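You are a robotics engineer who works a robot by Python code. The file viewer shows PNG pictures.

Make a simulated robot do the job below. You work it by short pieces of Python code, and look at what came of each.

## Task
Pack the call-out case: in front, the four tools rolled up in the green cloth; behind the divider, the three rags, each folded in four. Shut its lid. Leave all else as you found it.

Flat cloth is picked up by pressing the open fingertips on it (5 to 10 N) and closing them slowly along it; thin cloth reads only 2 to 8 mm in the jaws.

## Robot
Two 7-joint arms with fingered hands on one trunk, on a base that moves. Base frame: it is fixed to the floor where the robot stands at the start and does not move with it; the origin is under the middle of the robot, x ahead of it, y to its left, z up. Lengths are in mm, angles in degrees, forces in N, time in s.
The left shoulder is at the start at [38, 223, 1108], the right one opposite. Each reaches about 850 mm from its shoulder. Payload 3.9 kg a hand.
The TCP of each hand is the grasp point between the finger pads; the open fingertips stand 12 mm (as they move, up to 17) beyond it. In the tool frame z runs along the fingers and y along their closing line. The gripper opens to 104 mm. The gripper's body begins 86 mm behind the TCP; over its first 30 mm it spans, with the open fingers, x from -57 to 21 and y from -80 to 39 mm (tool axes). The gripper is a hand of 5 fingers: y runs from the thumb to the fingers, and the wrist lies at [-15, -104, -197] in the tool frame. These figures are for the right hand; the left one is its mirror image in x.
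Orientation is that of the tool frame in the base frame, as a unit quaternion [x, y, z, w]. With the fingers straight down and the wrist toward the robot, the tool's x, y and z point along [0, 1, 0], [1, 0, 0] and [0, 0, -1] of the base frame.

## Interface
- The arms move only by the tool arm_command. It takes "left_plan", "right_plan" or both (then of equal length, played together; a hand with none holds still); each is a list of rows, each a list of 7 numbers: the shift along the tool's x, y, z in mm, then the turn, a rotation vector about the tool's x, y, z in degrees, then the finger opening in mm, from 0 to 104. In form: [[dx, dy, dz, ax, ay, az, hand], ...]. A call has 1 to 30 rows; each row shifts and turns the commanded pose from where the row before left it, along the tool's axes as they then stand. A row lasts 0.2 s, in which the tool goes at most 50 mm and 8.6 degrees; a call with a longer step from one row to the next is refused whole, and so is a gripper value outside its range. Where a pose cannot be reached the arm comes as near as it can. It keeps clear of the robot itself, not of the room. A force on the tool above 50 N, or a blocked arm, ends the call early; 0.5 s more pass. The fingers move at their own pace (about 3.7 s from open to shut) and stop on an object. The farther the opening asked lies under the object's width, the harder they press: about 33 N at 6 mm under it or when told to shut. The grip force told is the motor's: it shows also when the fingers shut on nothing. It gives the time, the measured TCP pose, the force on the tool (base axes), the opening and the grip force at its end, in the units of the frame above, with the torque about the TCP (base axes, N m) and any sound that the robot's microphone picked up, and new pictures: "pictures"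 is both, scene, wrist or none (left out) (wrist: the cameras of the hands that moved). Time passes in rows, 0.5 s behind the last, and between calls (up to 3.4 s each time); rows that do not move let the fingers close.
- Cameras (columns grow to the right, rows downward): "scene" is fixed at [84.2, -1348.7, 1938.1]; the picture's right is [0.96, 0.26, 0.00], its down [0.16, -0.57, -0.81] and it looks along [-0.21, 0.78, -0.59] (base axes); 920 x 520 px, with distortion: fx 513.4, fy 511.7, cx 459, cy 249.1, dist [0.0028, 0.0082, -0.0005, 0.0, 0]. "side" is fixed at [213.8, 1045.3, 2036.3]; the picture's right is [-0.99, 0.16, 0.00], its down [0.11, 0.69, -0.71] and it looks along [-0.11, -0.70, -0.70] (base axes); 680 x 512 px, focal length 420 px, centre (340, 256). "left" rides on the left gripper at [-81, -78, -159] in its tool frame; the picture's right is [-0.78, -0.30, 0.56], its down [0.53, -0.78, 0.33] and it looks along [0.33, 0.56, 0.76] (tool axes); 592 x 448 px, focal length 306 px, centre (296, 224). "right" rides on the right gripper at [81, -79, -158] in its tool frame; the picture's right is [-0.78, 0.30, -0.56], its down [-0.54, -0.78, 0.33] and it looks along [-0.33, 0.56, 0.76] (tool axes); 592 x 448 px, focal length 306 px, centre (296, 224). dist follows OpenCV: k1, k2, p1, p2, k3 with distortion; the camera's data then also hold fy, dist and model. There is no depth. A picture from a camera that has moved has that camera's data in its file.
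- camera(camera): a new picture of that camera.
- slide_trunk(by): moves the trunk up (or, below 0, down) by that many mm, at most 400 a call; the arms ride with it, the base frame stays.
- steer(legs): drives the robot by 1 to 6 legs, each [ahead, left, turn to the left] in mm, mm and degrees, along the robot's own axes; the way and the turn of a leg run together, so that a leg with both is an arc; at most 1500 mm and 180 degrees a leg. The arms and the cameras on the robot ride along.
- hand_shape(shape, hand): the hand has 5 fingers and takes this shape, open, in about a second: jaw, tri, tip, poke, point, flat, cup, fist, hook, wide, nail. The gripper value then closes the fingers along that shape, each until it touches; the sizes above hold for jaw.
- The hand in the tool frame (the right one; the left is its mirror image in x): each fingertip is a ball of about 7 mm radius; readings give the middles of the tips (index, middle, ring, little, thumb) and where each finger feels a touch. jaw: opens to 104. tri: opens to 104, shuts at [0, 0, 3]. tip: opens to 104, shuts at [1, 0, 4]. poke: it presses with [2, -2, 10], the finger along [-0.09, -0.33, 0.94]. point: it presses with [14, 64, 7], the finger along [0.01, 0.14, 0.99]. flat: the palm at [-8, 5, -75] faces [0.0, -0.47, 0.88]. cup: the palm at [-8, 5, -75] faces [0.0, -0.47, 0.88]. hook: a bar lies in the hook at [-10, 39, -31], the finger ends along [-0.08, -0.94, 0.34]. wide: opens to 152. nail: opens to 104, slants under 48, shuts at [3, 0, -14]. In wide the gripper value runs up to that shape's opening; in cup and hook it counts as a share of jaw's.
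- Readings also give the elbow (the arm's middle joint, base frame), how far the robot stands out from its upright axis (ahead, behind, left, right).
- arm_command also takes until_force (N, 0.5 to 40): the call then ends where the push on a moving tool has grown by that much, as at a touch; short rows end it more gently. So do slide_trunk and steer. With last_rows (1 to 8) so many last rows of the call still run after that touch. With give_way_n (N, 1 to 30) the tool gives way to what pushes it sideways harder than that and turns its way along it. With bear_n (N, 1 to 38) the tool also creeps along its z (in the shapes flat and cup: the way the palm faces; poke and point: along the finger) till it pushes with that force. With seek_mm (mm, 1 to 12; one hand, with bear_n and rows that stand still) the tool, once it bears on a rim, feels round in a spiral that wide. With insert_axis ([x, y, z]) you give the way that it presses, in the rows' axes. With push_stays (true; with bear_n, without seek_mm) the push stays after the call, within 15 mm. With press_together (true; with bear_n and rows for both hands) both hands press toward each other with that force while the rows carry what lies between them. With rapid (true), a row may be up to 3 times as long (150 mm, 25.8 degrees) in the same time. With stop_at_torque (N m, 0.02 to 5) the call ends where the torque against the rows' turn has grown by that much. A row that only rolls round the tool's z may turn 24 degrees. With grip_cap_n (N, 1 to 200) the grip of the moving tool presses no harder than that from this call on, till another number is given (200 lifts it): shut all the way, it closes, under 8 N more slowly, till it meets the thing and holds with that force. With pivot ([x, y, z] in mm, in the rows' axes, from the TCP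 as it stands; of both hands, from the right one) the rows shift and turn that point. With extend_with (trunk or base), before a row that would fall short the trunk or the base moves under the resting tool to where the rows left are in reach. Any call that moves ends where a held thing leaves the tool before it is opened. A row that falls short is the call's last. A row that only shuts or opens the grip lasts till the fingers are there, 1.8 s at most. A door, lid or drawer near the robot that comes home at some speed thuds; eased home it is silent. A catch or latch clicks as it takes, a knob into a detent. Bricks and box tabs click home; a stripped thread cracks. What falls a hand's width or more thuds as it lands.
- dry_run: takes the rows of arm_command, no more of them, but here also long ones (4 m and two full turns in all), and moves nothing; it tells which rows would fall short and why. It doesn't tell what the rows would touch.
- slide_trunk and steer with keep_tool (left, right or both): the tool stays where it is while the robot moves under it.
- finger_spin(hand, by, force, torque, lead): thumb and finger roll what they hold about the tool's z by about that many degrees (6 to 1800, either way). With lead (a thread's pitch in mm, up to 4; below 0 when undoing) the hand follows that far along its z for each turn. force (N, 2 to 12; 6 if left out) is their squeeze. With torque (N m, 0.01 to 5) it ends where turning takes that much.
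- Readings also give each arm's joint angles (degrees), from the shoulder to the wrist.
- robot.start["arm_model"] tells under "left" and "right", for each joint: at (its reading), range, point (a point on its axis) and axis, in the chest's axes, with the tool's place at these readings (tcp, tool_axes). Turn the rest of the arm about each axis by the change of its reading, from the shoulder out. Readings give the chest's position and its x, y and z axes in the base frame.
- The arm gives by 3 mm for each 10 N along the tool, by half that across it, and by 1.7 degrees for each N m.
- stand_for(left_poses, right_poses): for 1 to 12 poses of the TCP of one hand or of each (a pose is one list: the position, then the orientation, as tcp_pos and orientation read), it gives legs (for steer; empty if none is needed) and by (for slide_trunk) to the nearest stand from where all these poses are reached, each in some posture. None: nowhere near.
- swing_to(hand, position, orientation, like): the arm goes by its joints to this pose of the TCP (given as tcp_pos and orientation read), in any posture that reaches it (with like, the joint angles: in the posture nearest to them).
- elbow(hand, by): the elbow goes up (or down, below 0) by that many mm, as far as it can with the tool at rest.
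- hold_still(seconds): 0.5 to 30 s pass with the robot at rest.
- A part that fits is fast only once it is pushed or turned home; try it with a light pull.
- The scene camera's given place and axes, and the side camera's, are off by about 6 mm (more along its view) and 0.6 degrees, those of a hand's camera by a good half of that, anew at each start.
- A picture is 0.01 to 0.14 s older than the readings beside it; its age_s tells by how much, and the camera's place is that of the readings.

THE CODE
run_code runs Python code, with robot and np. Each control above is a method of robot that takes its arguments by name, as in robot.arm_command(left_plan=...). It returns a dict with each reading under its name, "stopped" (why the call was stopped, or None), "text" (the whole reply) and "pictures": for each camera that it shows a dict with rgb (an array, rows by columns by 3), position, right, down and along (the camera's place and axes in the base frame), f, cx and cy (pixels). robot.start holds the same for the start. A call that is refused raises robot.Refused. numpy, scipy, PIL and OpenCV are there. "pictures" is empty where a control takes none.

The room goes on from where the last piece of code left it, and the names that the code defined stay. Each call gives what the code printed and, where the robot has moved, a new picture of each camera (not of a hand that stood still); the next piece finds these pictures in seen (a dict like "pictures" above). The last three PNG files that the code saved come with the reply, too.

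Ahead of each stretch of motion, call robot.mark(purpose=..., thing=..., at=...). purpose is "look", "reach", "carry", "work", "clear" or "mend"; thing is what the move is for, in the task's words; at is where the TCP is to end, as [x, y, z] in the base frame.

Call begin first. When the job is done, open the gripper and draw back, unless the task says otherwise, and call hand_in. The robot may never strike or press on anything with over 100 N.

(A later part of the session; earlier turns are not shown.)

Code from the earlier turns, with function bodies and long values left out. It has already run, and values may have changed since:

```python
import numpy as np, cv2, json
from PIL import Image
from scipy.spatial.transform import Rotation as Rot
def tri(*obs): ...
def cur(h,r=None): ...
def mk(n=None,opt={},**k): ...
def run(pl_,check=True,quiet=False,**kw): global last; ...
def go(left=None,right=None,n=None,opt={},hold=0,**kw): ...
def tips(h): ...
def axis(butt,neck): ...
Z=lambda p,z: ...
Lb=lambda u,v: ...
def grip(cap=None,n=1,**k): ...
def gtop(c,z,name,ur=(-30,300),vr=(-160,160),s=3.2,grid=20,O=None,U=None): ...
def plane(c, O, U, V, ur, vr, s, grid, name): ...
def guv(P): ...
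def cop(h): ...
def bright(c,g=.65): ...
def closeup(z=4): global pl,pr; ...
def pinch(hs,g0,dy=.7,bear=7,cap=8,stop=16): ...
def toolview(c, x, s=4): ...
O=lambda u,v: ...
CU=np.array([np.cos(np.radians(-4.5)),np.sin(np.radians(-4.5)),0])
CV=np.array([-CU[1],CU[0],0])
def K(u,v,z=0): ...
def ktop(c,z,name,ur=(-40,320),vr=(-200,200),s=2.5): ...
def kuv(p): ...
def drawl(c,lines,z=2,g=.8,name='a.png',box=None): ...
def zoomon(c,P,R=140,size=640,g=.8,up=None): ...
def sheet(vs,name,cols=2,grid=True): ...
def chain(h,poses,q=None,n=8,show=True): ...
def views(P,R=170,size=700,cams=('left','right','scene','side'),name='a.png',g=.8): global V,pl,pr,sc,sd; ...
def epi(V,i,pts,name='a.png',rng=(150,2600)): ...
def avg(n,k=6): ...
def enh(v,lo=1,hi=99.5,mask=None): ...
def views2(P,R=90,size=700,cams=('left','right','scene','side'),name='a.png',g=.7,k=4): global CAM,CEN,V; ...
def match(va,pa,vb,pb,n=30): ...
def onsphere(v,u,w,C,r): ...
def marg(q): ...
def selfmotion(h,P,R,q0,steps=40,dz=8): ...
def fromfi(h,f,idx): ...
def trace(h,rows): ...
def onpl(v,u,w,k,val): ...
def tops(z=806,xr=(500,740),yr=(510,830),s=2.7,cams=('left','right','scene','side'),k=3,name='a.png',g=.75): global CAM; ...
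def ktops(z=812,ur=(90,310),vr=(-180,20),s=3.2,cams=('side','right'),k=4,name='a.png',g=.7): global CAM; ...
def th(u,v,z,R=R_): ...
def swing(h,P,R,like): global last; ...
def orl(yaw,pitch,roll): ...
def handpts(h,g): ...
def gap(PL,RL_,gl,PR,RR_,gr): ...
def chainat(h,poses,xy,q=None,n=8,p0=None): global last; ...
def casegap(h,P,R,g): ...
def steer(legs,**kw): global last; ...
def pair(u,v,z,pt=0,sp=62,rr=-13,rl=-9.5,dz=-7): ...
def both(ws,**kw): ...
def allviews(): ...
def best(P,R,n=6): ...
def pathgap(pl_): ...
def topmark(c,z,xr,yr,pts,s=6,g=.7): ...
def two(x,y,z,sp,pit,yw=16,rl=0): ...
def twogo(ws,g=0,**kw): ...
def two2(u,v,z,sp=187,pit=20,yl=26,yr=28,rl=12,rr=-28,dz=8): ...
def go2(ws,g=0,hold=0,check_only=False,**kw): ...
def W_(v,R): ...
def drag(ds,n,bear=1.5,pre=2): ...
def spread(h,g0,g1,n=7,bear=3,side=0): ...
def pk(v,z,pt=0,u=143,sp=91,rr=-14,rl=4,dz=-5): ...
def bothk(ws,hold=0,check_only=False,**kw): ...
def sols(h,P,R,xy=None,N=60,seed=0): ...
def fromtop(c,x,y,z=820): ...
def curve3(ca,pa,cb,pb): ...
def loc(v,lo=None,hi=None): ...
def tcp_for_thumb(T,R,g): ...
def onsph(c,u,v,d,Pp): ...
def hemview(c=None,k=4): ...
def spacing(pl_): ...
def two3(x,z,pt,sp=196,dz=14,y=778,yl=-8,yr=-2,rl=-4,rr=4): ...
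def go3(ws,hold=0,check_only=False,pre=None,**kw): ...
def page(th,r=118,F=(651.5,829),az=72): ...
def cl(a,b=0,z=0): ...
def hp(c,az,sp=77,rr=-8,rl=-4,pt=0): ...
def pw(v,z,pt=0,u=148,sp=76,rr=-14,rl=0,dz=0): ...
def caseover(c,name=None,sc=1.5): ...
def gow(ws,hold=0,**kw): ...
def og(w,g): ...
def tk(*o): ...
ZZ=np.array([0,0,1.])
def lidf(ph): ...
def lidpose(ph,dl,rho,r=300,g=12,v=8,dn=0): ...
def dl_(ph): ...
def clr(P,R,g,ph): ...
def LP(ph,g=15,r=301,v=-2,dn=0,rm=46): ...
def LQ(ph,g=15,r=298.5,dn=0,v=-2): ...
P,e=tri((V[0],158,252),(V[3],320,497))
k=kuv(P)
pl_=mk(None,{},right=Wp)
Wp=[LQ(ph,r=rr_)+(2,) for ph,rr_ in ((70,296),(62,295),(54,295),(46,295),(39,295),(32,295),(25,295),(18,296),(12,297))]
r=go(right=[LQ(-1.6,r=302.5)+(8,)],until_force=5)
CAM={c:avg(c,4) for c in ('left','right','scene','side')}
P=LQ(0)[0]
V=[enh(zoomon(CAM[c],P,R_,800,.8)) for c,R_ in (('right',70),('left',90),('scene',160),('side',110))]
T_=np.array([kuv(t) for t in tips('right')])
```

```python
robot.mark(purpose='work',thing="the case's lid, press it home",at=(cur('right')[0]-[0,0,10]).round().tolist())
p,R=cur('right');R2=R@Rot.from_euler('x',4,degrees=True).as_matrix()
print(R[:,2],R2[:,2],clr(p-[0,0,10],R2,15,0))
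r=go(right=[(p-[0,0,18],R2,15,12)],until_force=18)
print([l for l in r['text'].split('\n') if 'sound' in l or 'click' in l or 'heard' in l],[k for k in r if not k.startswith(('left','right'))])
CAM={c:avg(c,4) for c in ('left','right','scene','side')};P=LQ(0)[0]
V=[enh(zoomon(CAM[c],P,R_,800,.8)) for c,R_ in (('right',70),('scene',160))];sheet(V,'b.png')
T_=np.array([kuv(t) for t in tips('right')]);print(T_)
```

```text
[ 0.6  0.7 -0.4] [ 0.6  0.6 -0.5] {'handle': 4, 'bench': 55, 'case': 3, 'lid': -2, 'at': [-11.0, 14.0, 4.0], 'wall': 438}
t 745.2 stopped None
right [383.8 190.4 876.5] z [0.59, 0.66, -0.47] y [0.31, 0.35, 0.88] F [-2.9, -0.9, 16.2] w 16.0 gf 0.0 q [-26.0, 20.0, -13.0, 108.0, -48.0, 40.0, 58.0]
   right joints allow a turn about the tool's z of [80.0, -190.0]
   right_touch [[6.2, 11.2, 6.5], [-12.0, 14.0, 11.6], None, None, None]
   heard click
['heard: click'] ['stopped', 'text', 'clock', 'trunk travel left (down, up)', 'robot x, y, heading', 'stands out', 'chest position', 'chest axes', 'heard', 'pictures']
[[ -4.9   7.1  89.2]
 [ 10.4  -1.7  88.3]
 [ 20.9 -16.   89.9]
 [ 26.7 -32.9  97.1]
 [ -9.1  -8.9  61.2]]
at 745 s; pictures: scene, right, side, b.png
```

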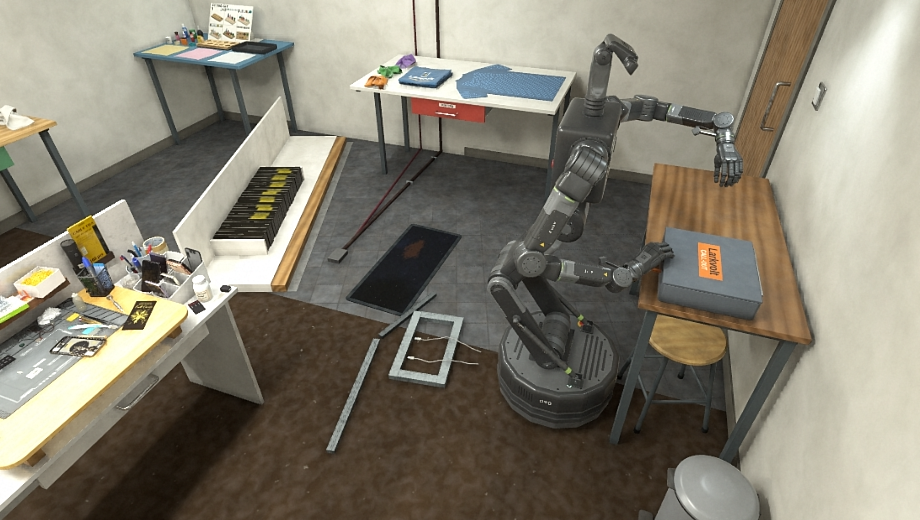

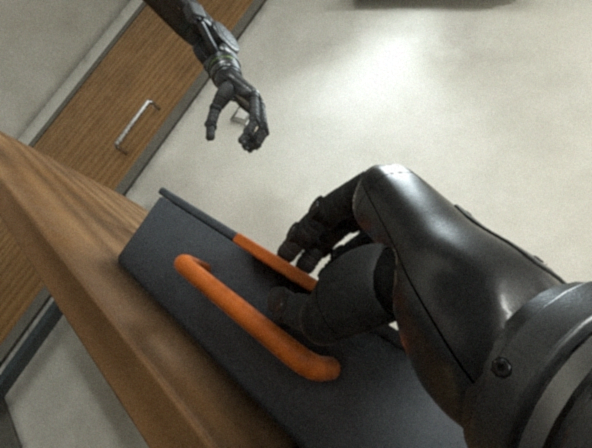

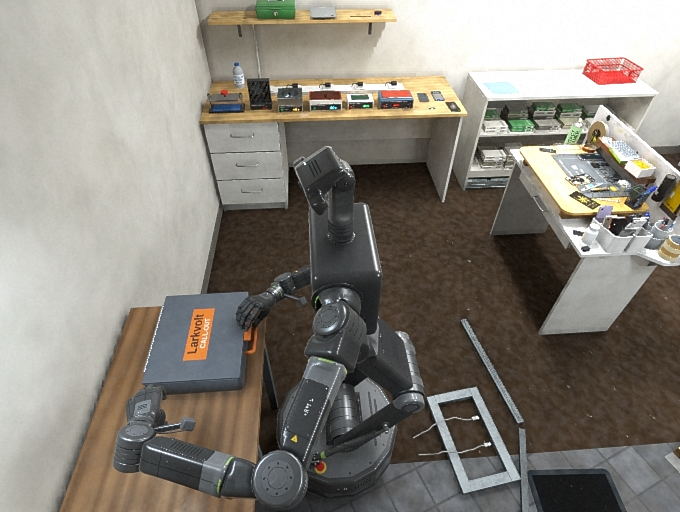

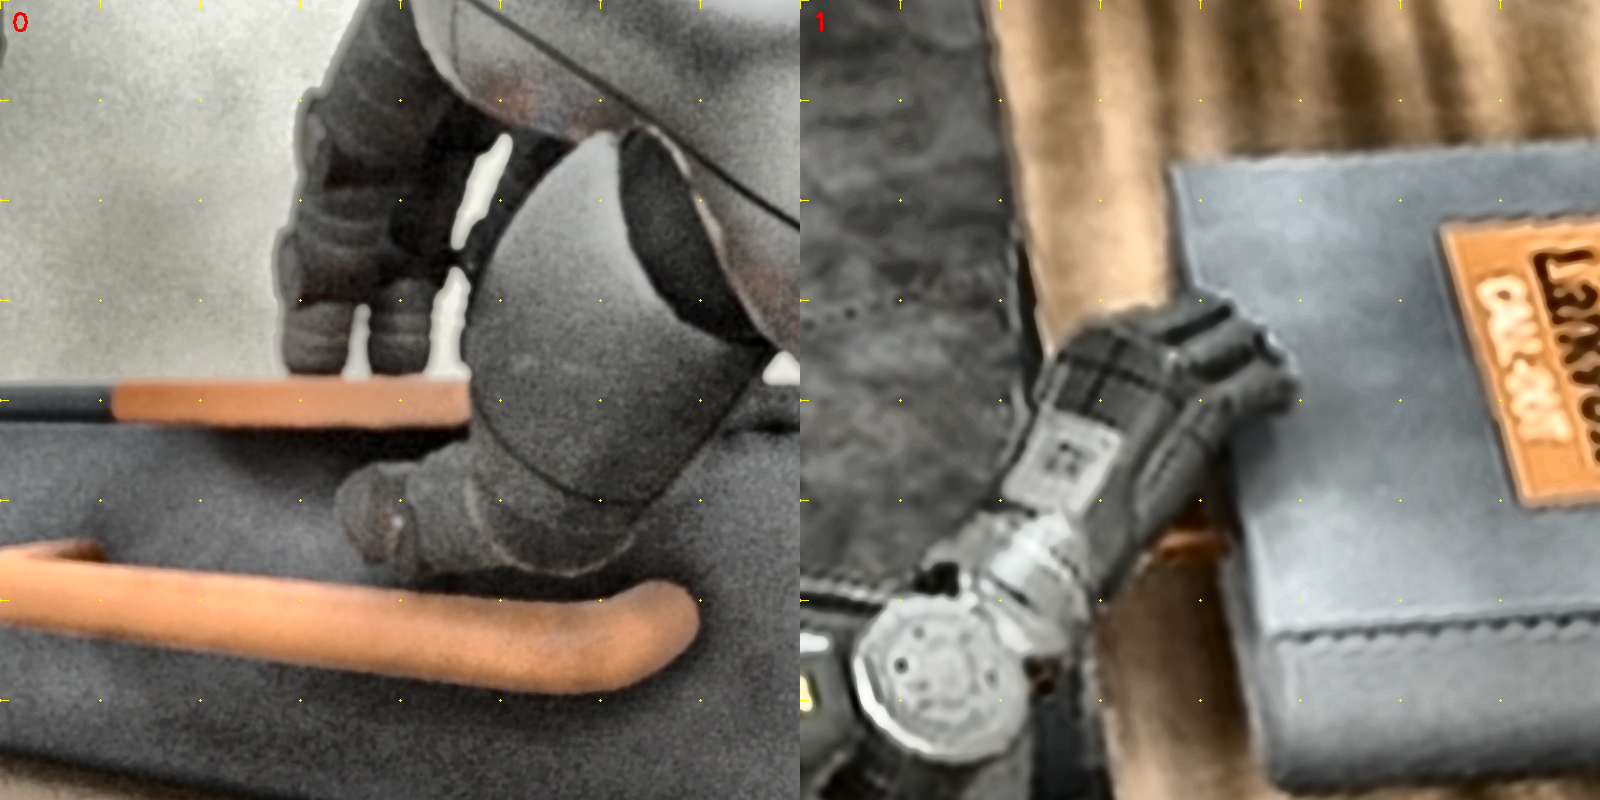

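```python
robot.mark(purpose='work',thing="the case's lid, light pull to check the catch",at=(cur('right')[0]+[0,0,6]).round().tolist())
p,R=cur('right');up=R.T@ZZ
run({'right':[[*(up*2.8),0,0,0,15]]*3+[[0,0,0,0,0,0,15]]},check=False)
r=run({'right':[[*(up*.8),0,0,0,15]]*9},check=False,until_force=3)
print(np.array([kuv(t) for t in tips('right')]))
CAM={c:avg(c,4) for c in ('right','scene')};P=LQ(0)[0]
V=[enh(zoomon(CAM[c],P,R_,800,.8)) for c,R_ in (('right',70),('scene',160))];sheet(V,'b.png')
```

```text
t 746.6 stopped None
right [385.3 192.  880. ] z [0.59, 0.65, -0.48] y [0.32, 0.36, 0.88] F [1.2, 1.2, 6.3] w 15.2 gf 0.0 q [-26.0, 21.0, -14.0, 110.0, -48.0, 38.0, 60.0]
   right joints allow a turn about the tool's z of [80.0, -190.0]
   right_touch [[6.2, 7.2, 5.4], [-14.0, 8.8, 9.5], None, None, None]
t 749.4 stopped stopped in row 9 (right hand): the force on the tool changed by as much as was asked; the commanded pose now lies on the row's line, as far along as the tool got
right [384.6 191.3 883.6] z [0.59, 0.65, -0.48] y [0.33, 0.36, 0.88] F [-1.1, -0.1, -4.3] w 15.6 gf 0.1 q [-26.0, 21.0, -14.0, 111.0, -49.0, 37.0, 60.0]
   right joints allow a turn about the tool's z of [80.0, -190.0]
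   right_touch [None, None, None, None, [-3.5, -19.5, -18.5]]
[[ -3.6   7.6  93.3]
 [ 10.1  -2.8  93.4]
 [ 21.8 -15.   96.8]
 [ 27.6 -31.8 104.1]
 [ -8.2  -9.2  67.8]]
at 749 s; pictures: scene, right, side, b.png
```

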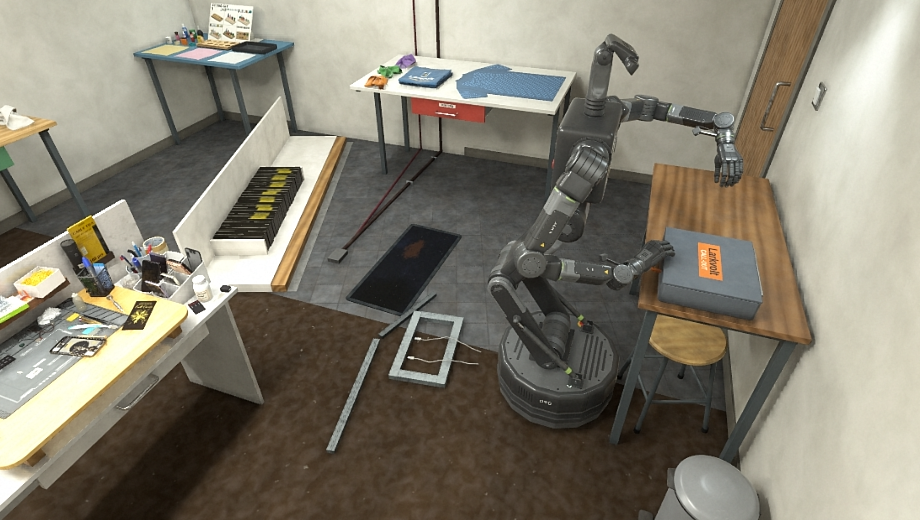

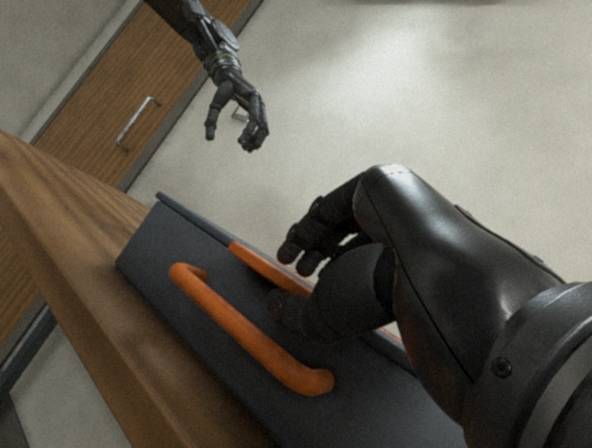

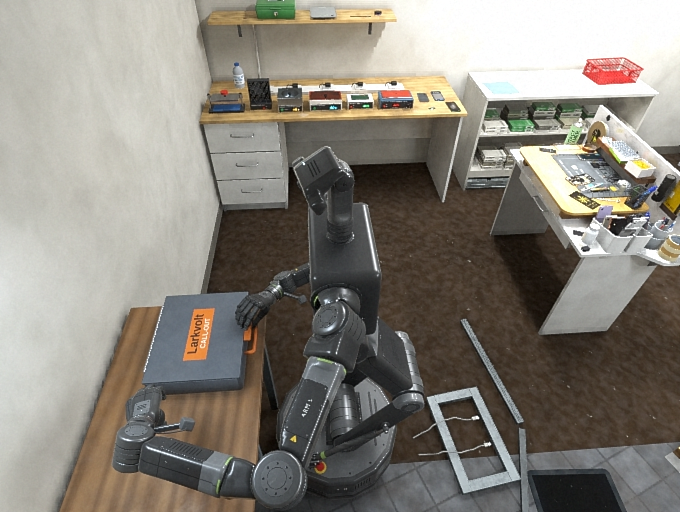

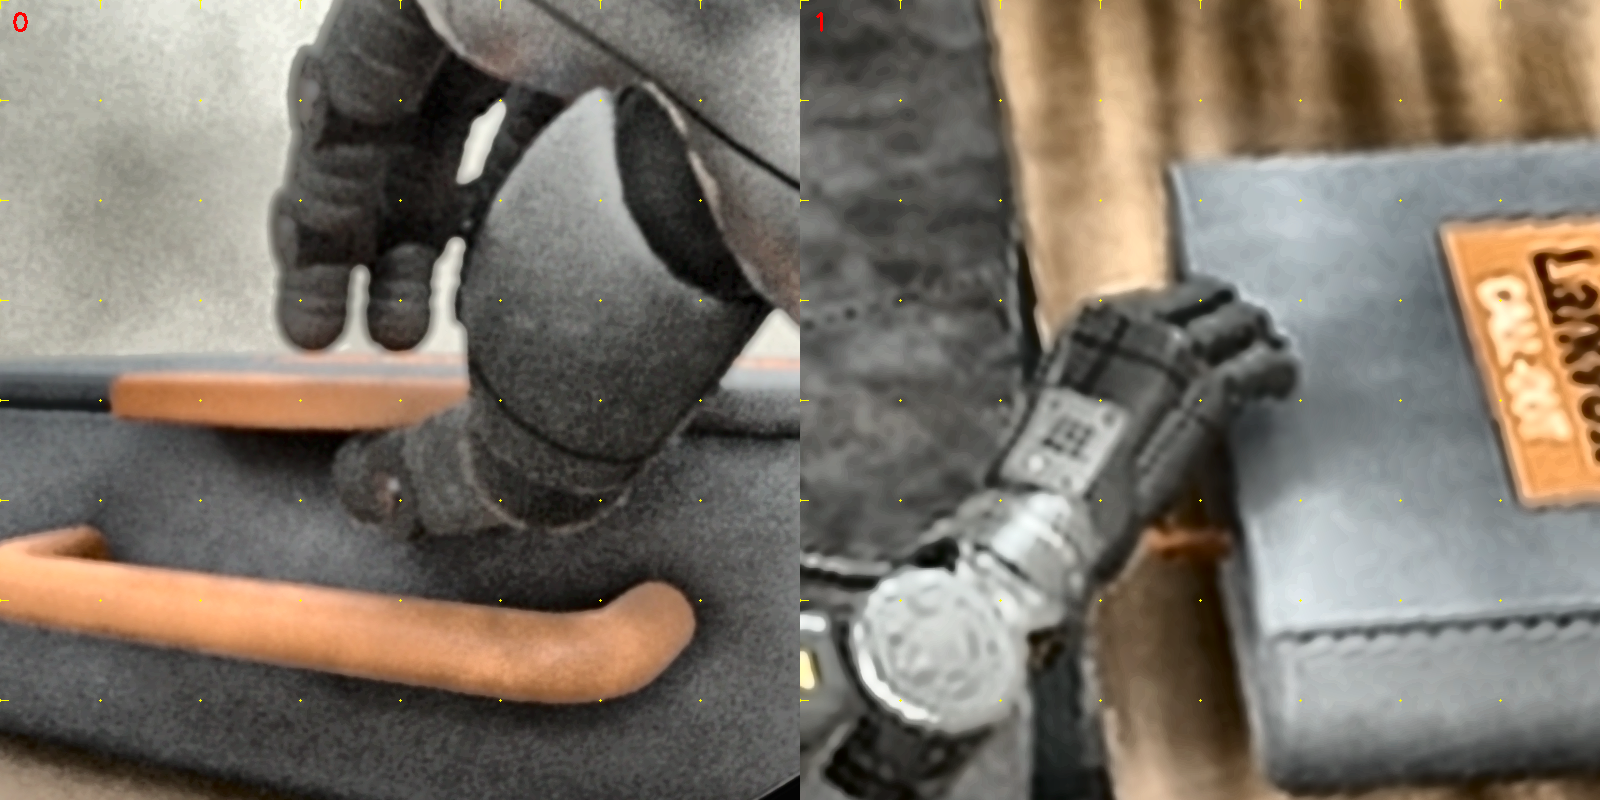

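```python
p,R=cur('right');pl,Rl=cur('left')
WR=[(p-[0,0,3],R,15,1),(p-[0,0,3]-CU*26-CV*16,R,15,3),(p+[0,0,12]-CU*52-CV*50,R,36,3),(p+[0,0,70]-CU*70-CV*130,R,80,7)]
WL=[(pl,Rl,50,4),(pl-CU*40+CV*10,Rl,80,10)]
pl_=mk(None,{},left=WL,right=WR);cs=[];q,Q=p,R
for row in pl_['right']:
    q=q+Q@np.array(row[:3]);Q=Q@Rot.from_rotvec(row[3:6],degrees=True).as_matrix();c_=clr(q,Q,row[6],0);cs.append((c_['lid'],c_['handle']))
print(cs,clr(p,R,15,0))
robot.mark(purpose='clear',thing="the case's lid",at=WR[-1][0].round().tolist())
go(left=WL,right=WR,hold=4)
CAM={c:avg(c,6) for c in ('left','right','scene','side')}
V=[enh(zoomon(CAM[c],K(130,8,60),R_,800,.8)) for c,R_ in (('right',220),('left',240),('scene',260),('side',260))];sheet(V,'b.png')
```

```text
[(-1, 7), (0, 6), (0, 5), (0, 5), (2, 8), (10, 14), (23, 22), (38, 32), (48, 43), (58, 54), (68, 66), (73, 78), (76, 90), (80, 101), (84, 111), (87, 120)] {'handle': 9, 'bench': 60, 'case': 3, 'lid': -3, 'at': [0.0, -22.0, -12.0], 'wall': 438}
t 754.4 stopped None
left [ 537.7  524.6 1015.8] z [0.05, -0.27, -0.96] y [0.17, -0.95, 0.28] F [-0.1, -0.9, 0.3] w 77.6 gf 0.2 q [55.0, 73.0, -58.0, 96.0, 128.0, -62.0, -68.0]
right [304.9  66.8 954. ] z [0.59, 0.65, -0.48] y [0.33, 0.36, 0.87] F [-0.6, 0.4, -0.7] w 79.2 gf 0.0 q [-50.0, 32.0, 13.0, 123.0, -33.0, 49.0, 62.0]
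   right joints allow a turn about the tool's z of [70.0, -140.0]
   left_mean force [-0.08, -1.03, 0.19]
   right_mean force [-0.67, 0.31, -0.6]
   left joints allow a turn about the tool's z of [130.0, -200.0]
at 754 s; pictures: scene, right, left, side, b.png
```

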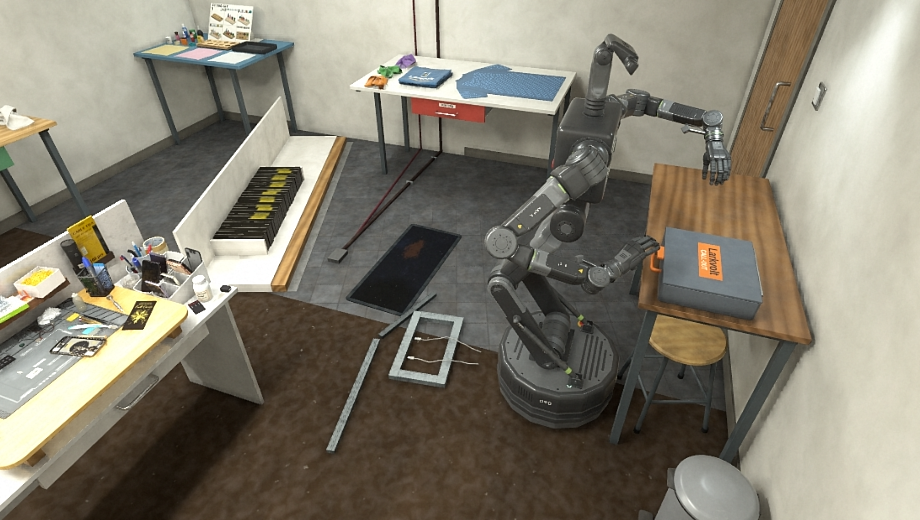

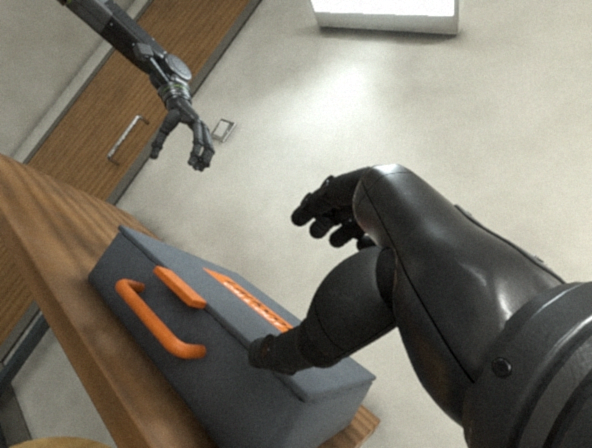

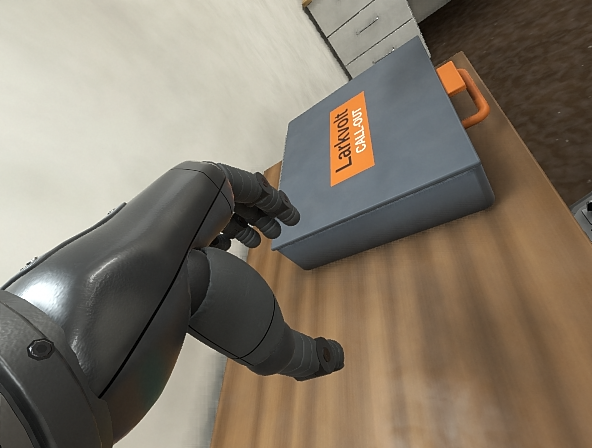

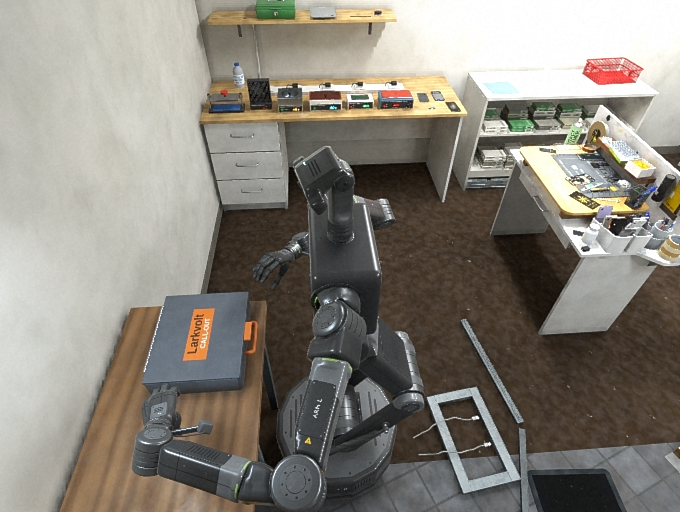

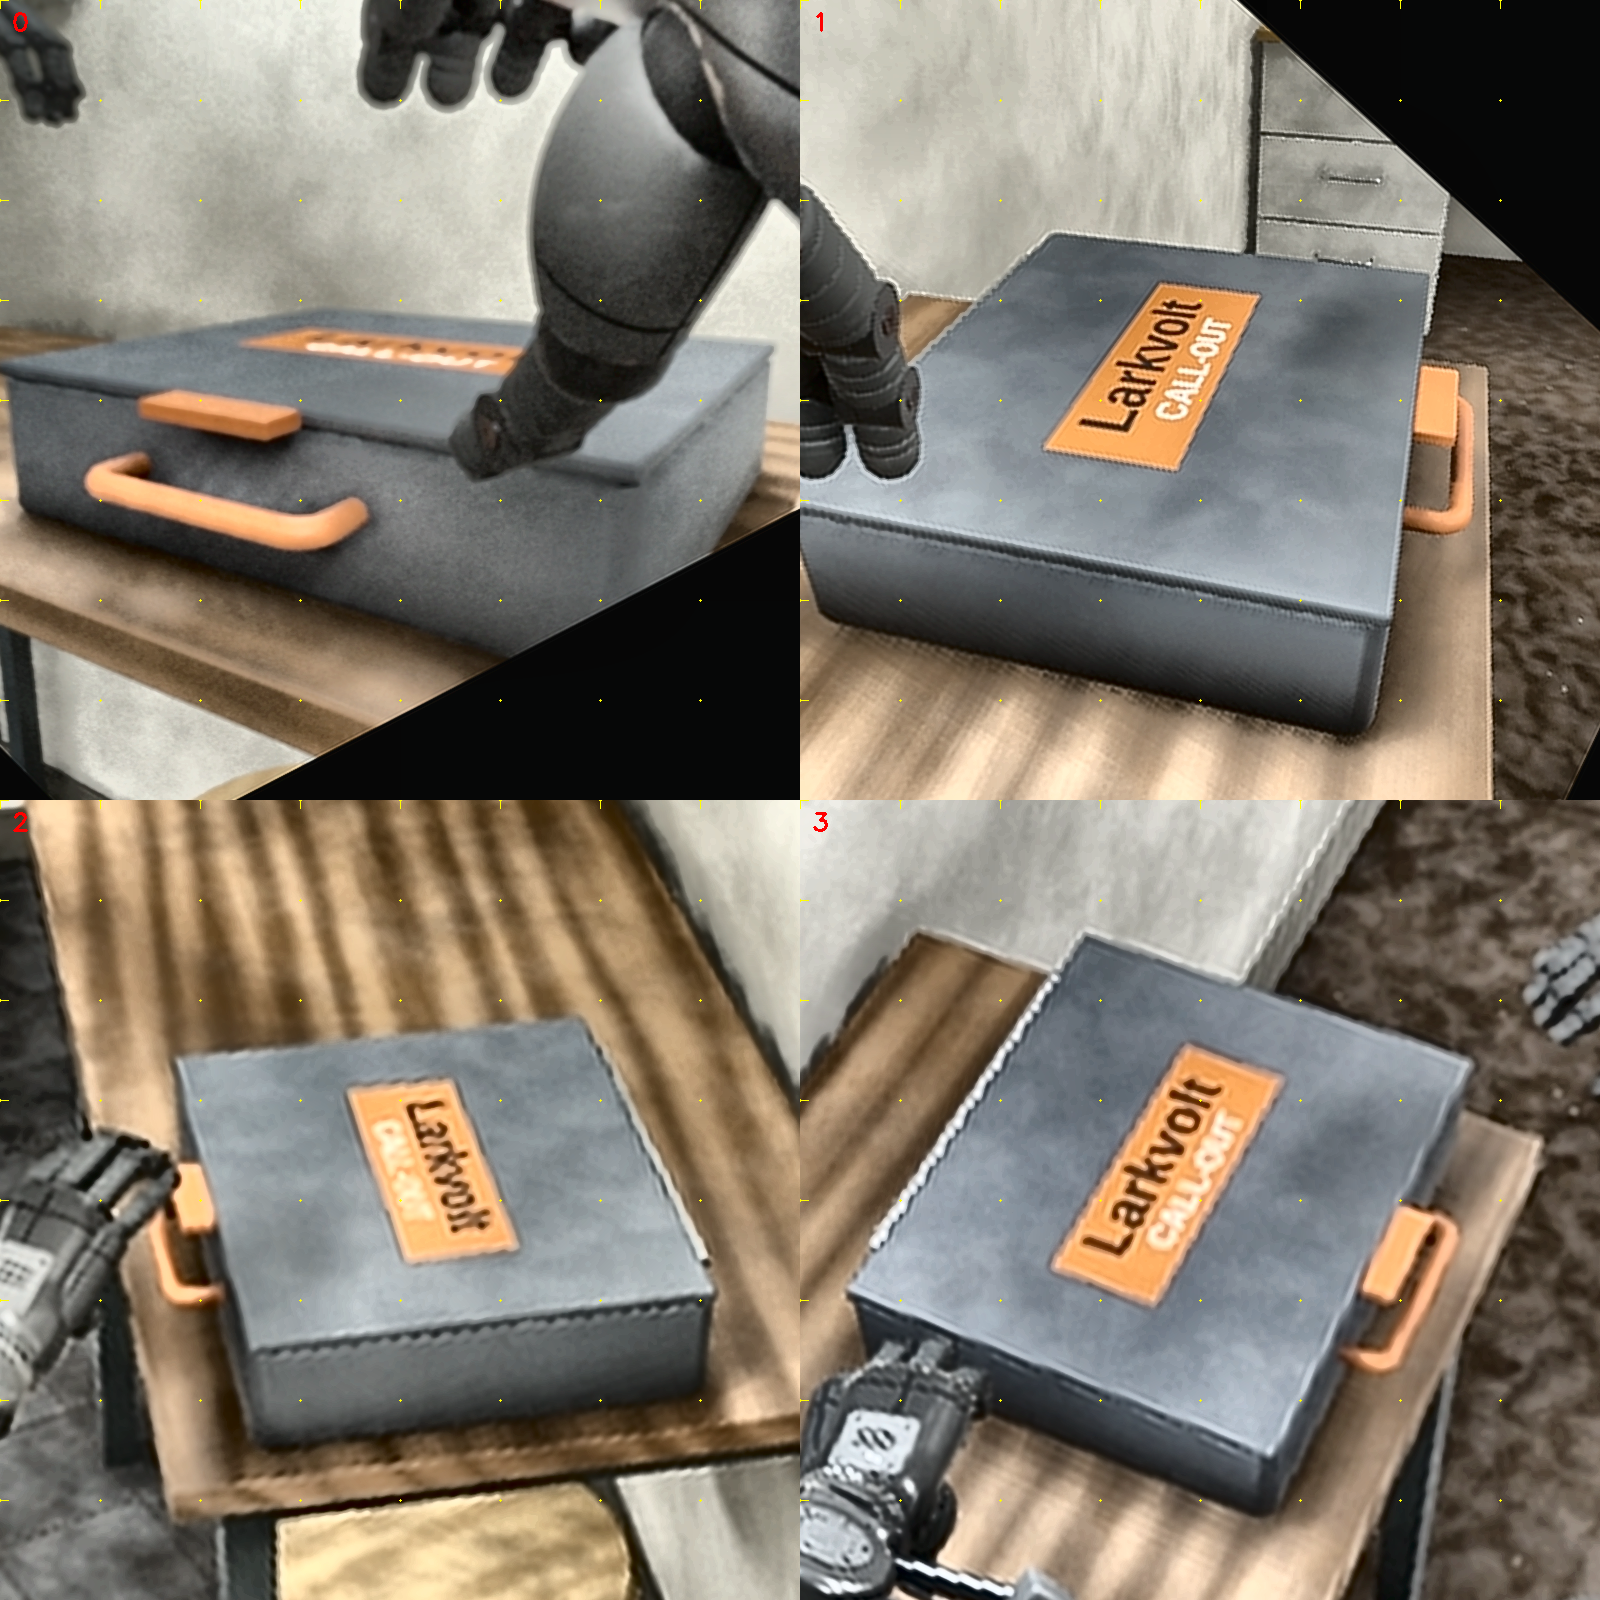

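```python
S0=robot.start['pictures'];print(list(S0))
rows=[]
for c in ('scene','side'):
    a=S0[c]['rgb'] if c in S0 else None;b=CAM[c]['rgb']
    if a is None:continue
    rows.append(np.hstack([cv2.resize(np.ascontiguousarray(x).astype(np.uint8),(900,int(900*x.shape[0]/x.shape[1]))) for x in (a,b)]))
Image.fromarray(np.vstack(rows)).save('a.png')
```

```text
['scene', 'right', 'left', 'side']
at 754 s; pictures: a.png
```

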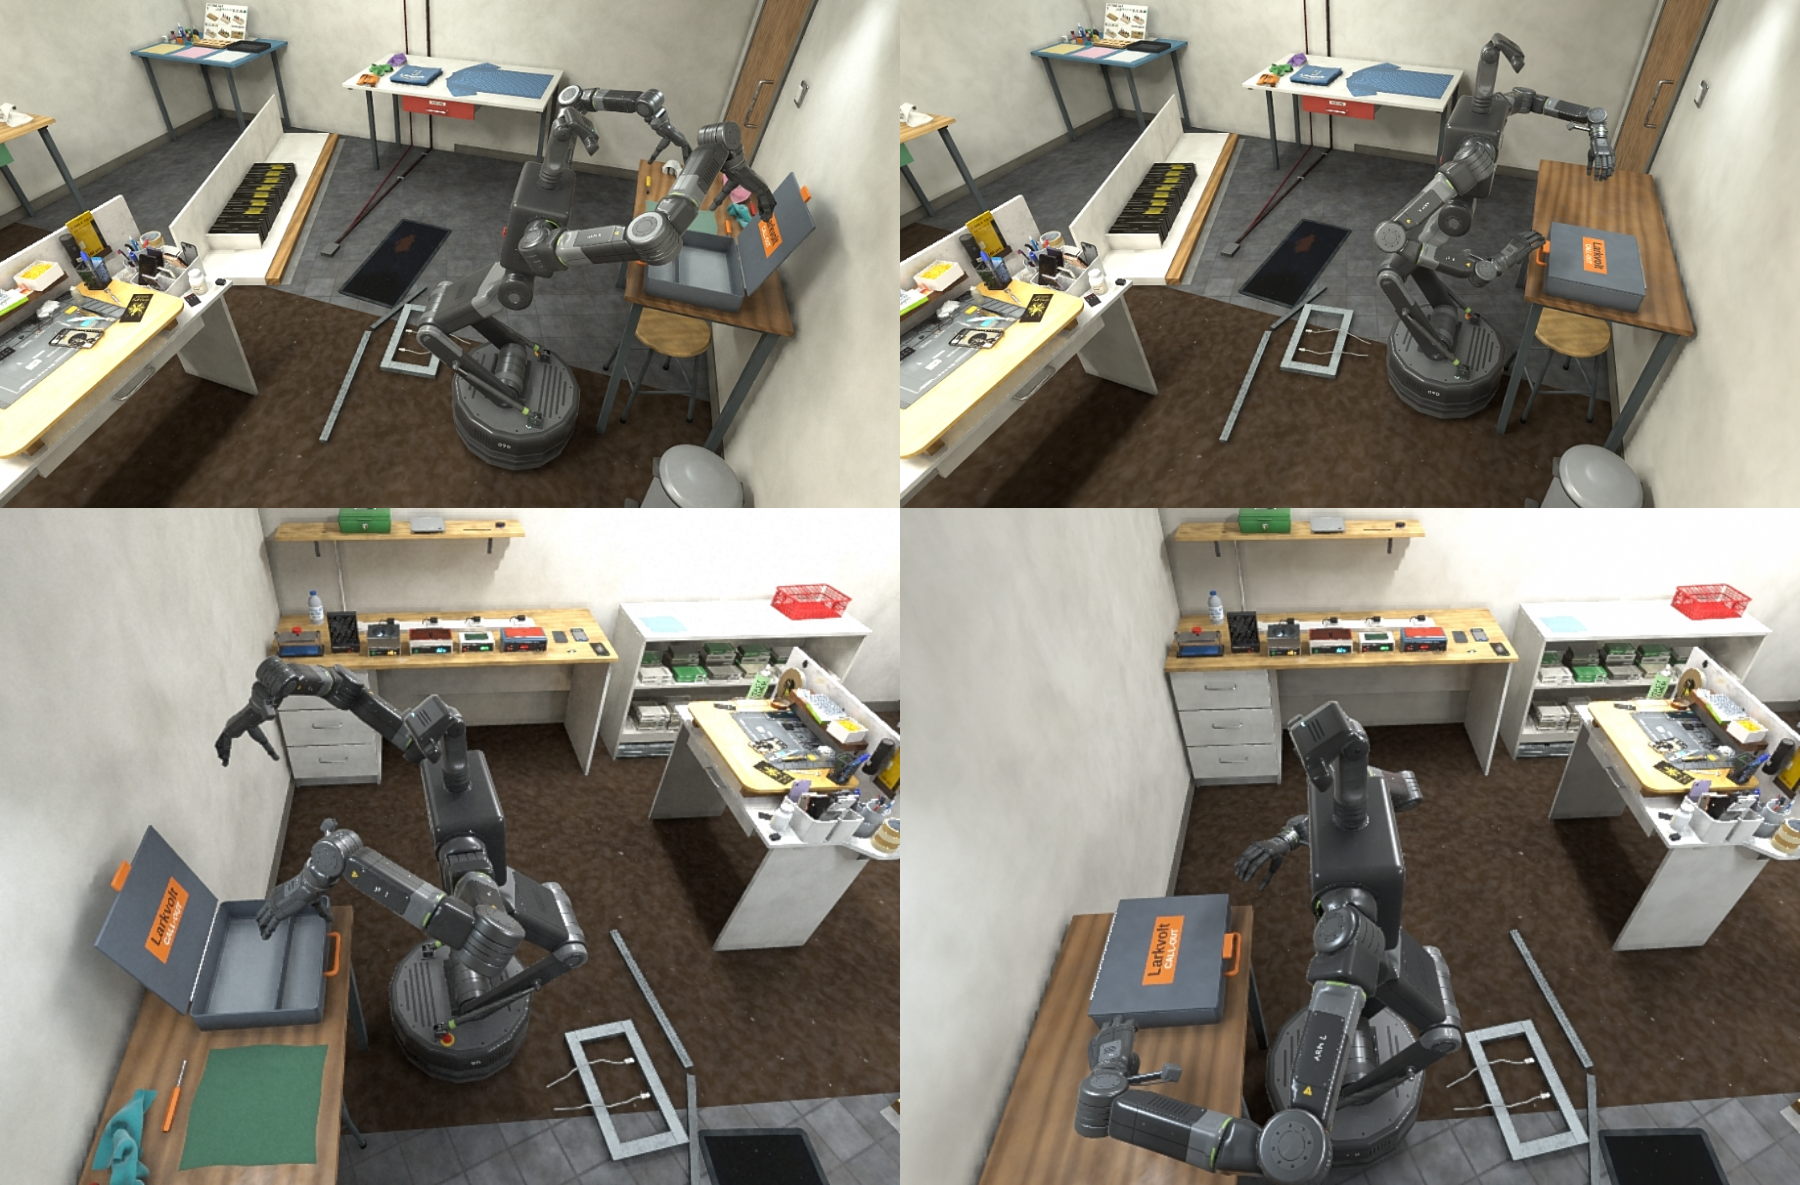

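Request:
hand_in()

```text
Handed in.
```

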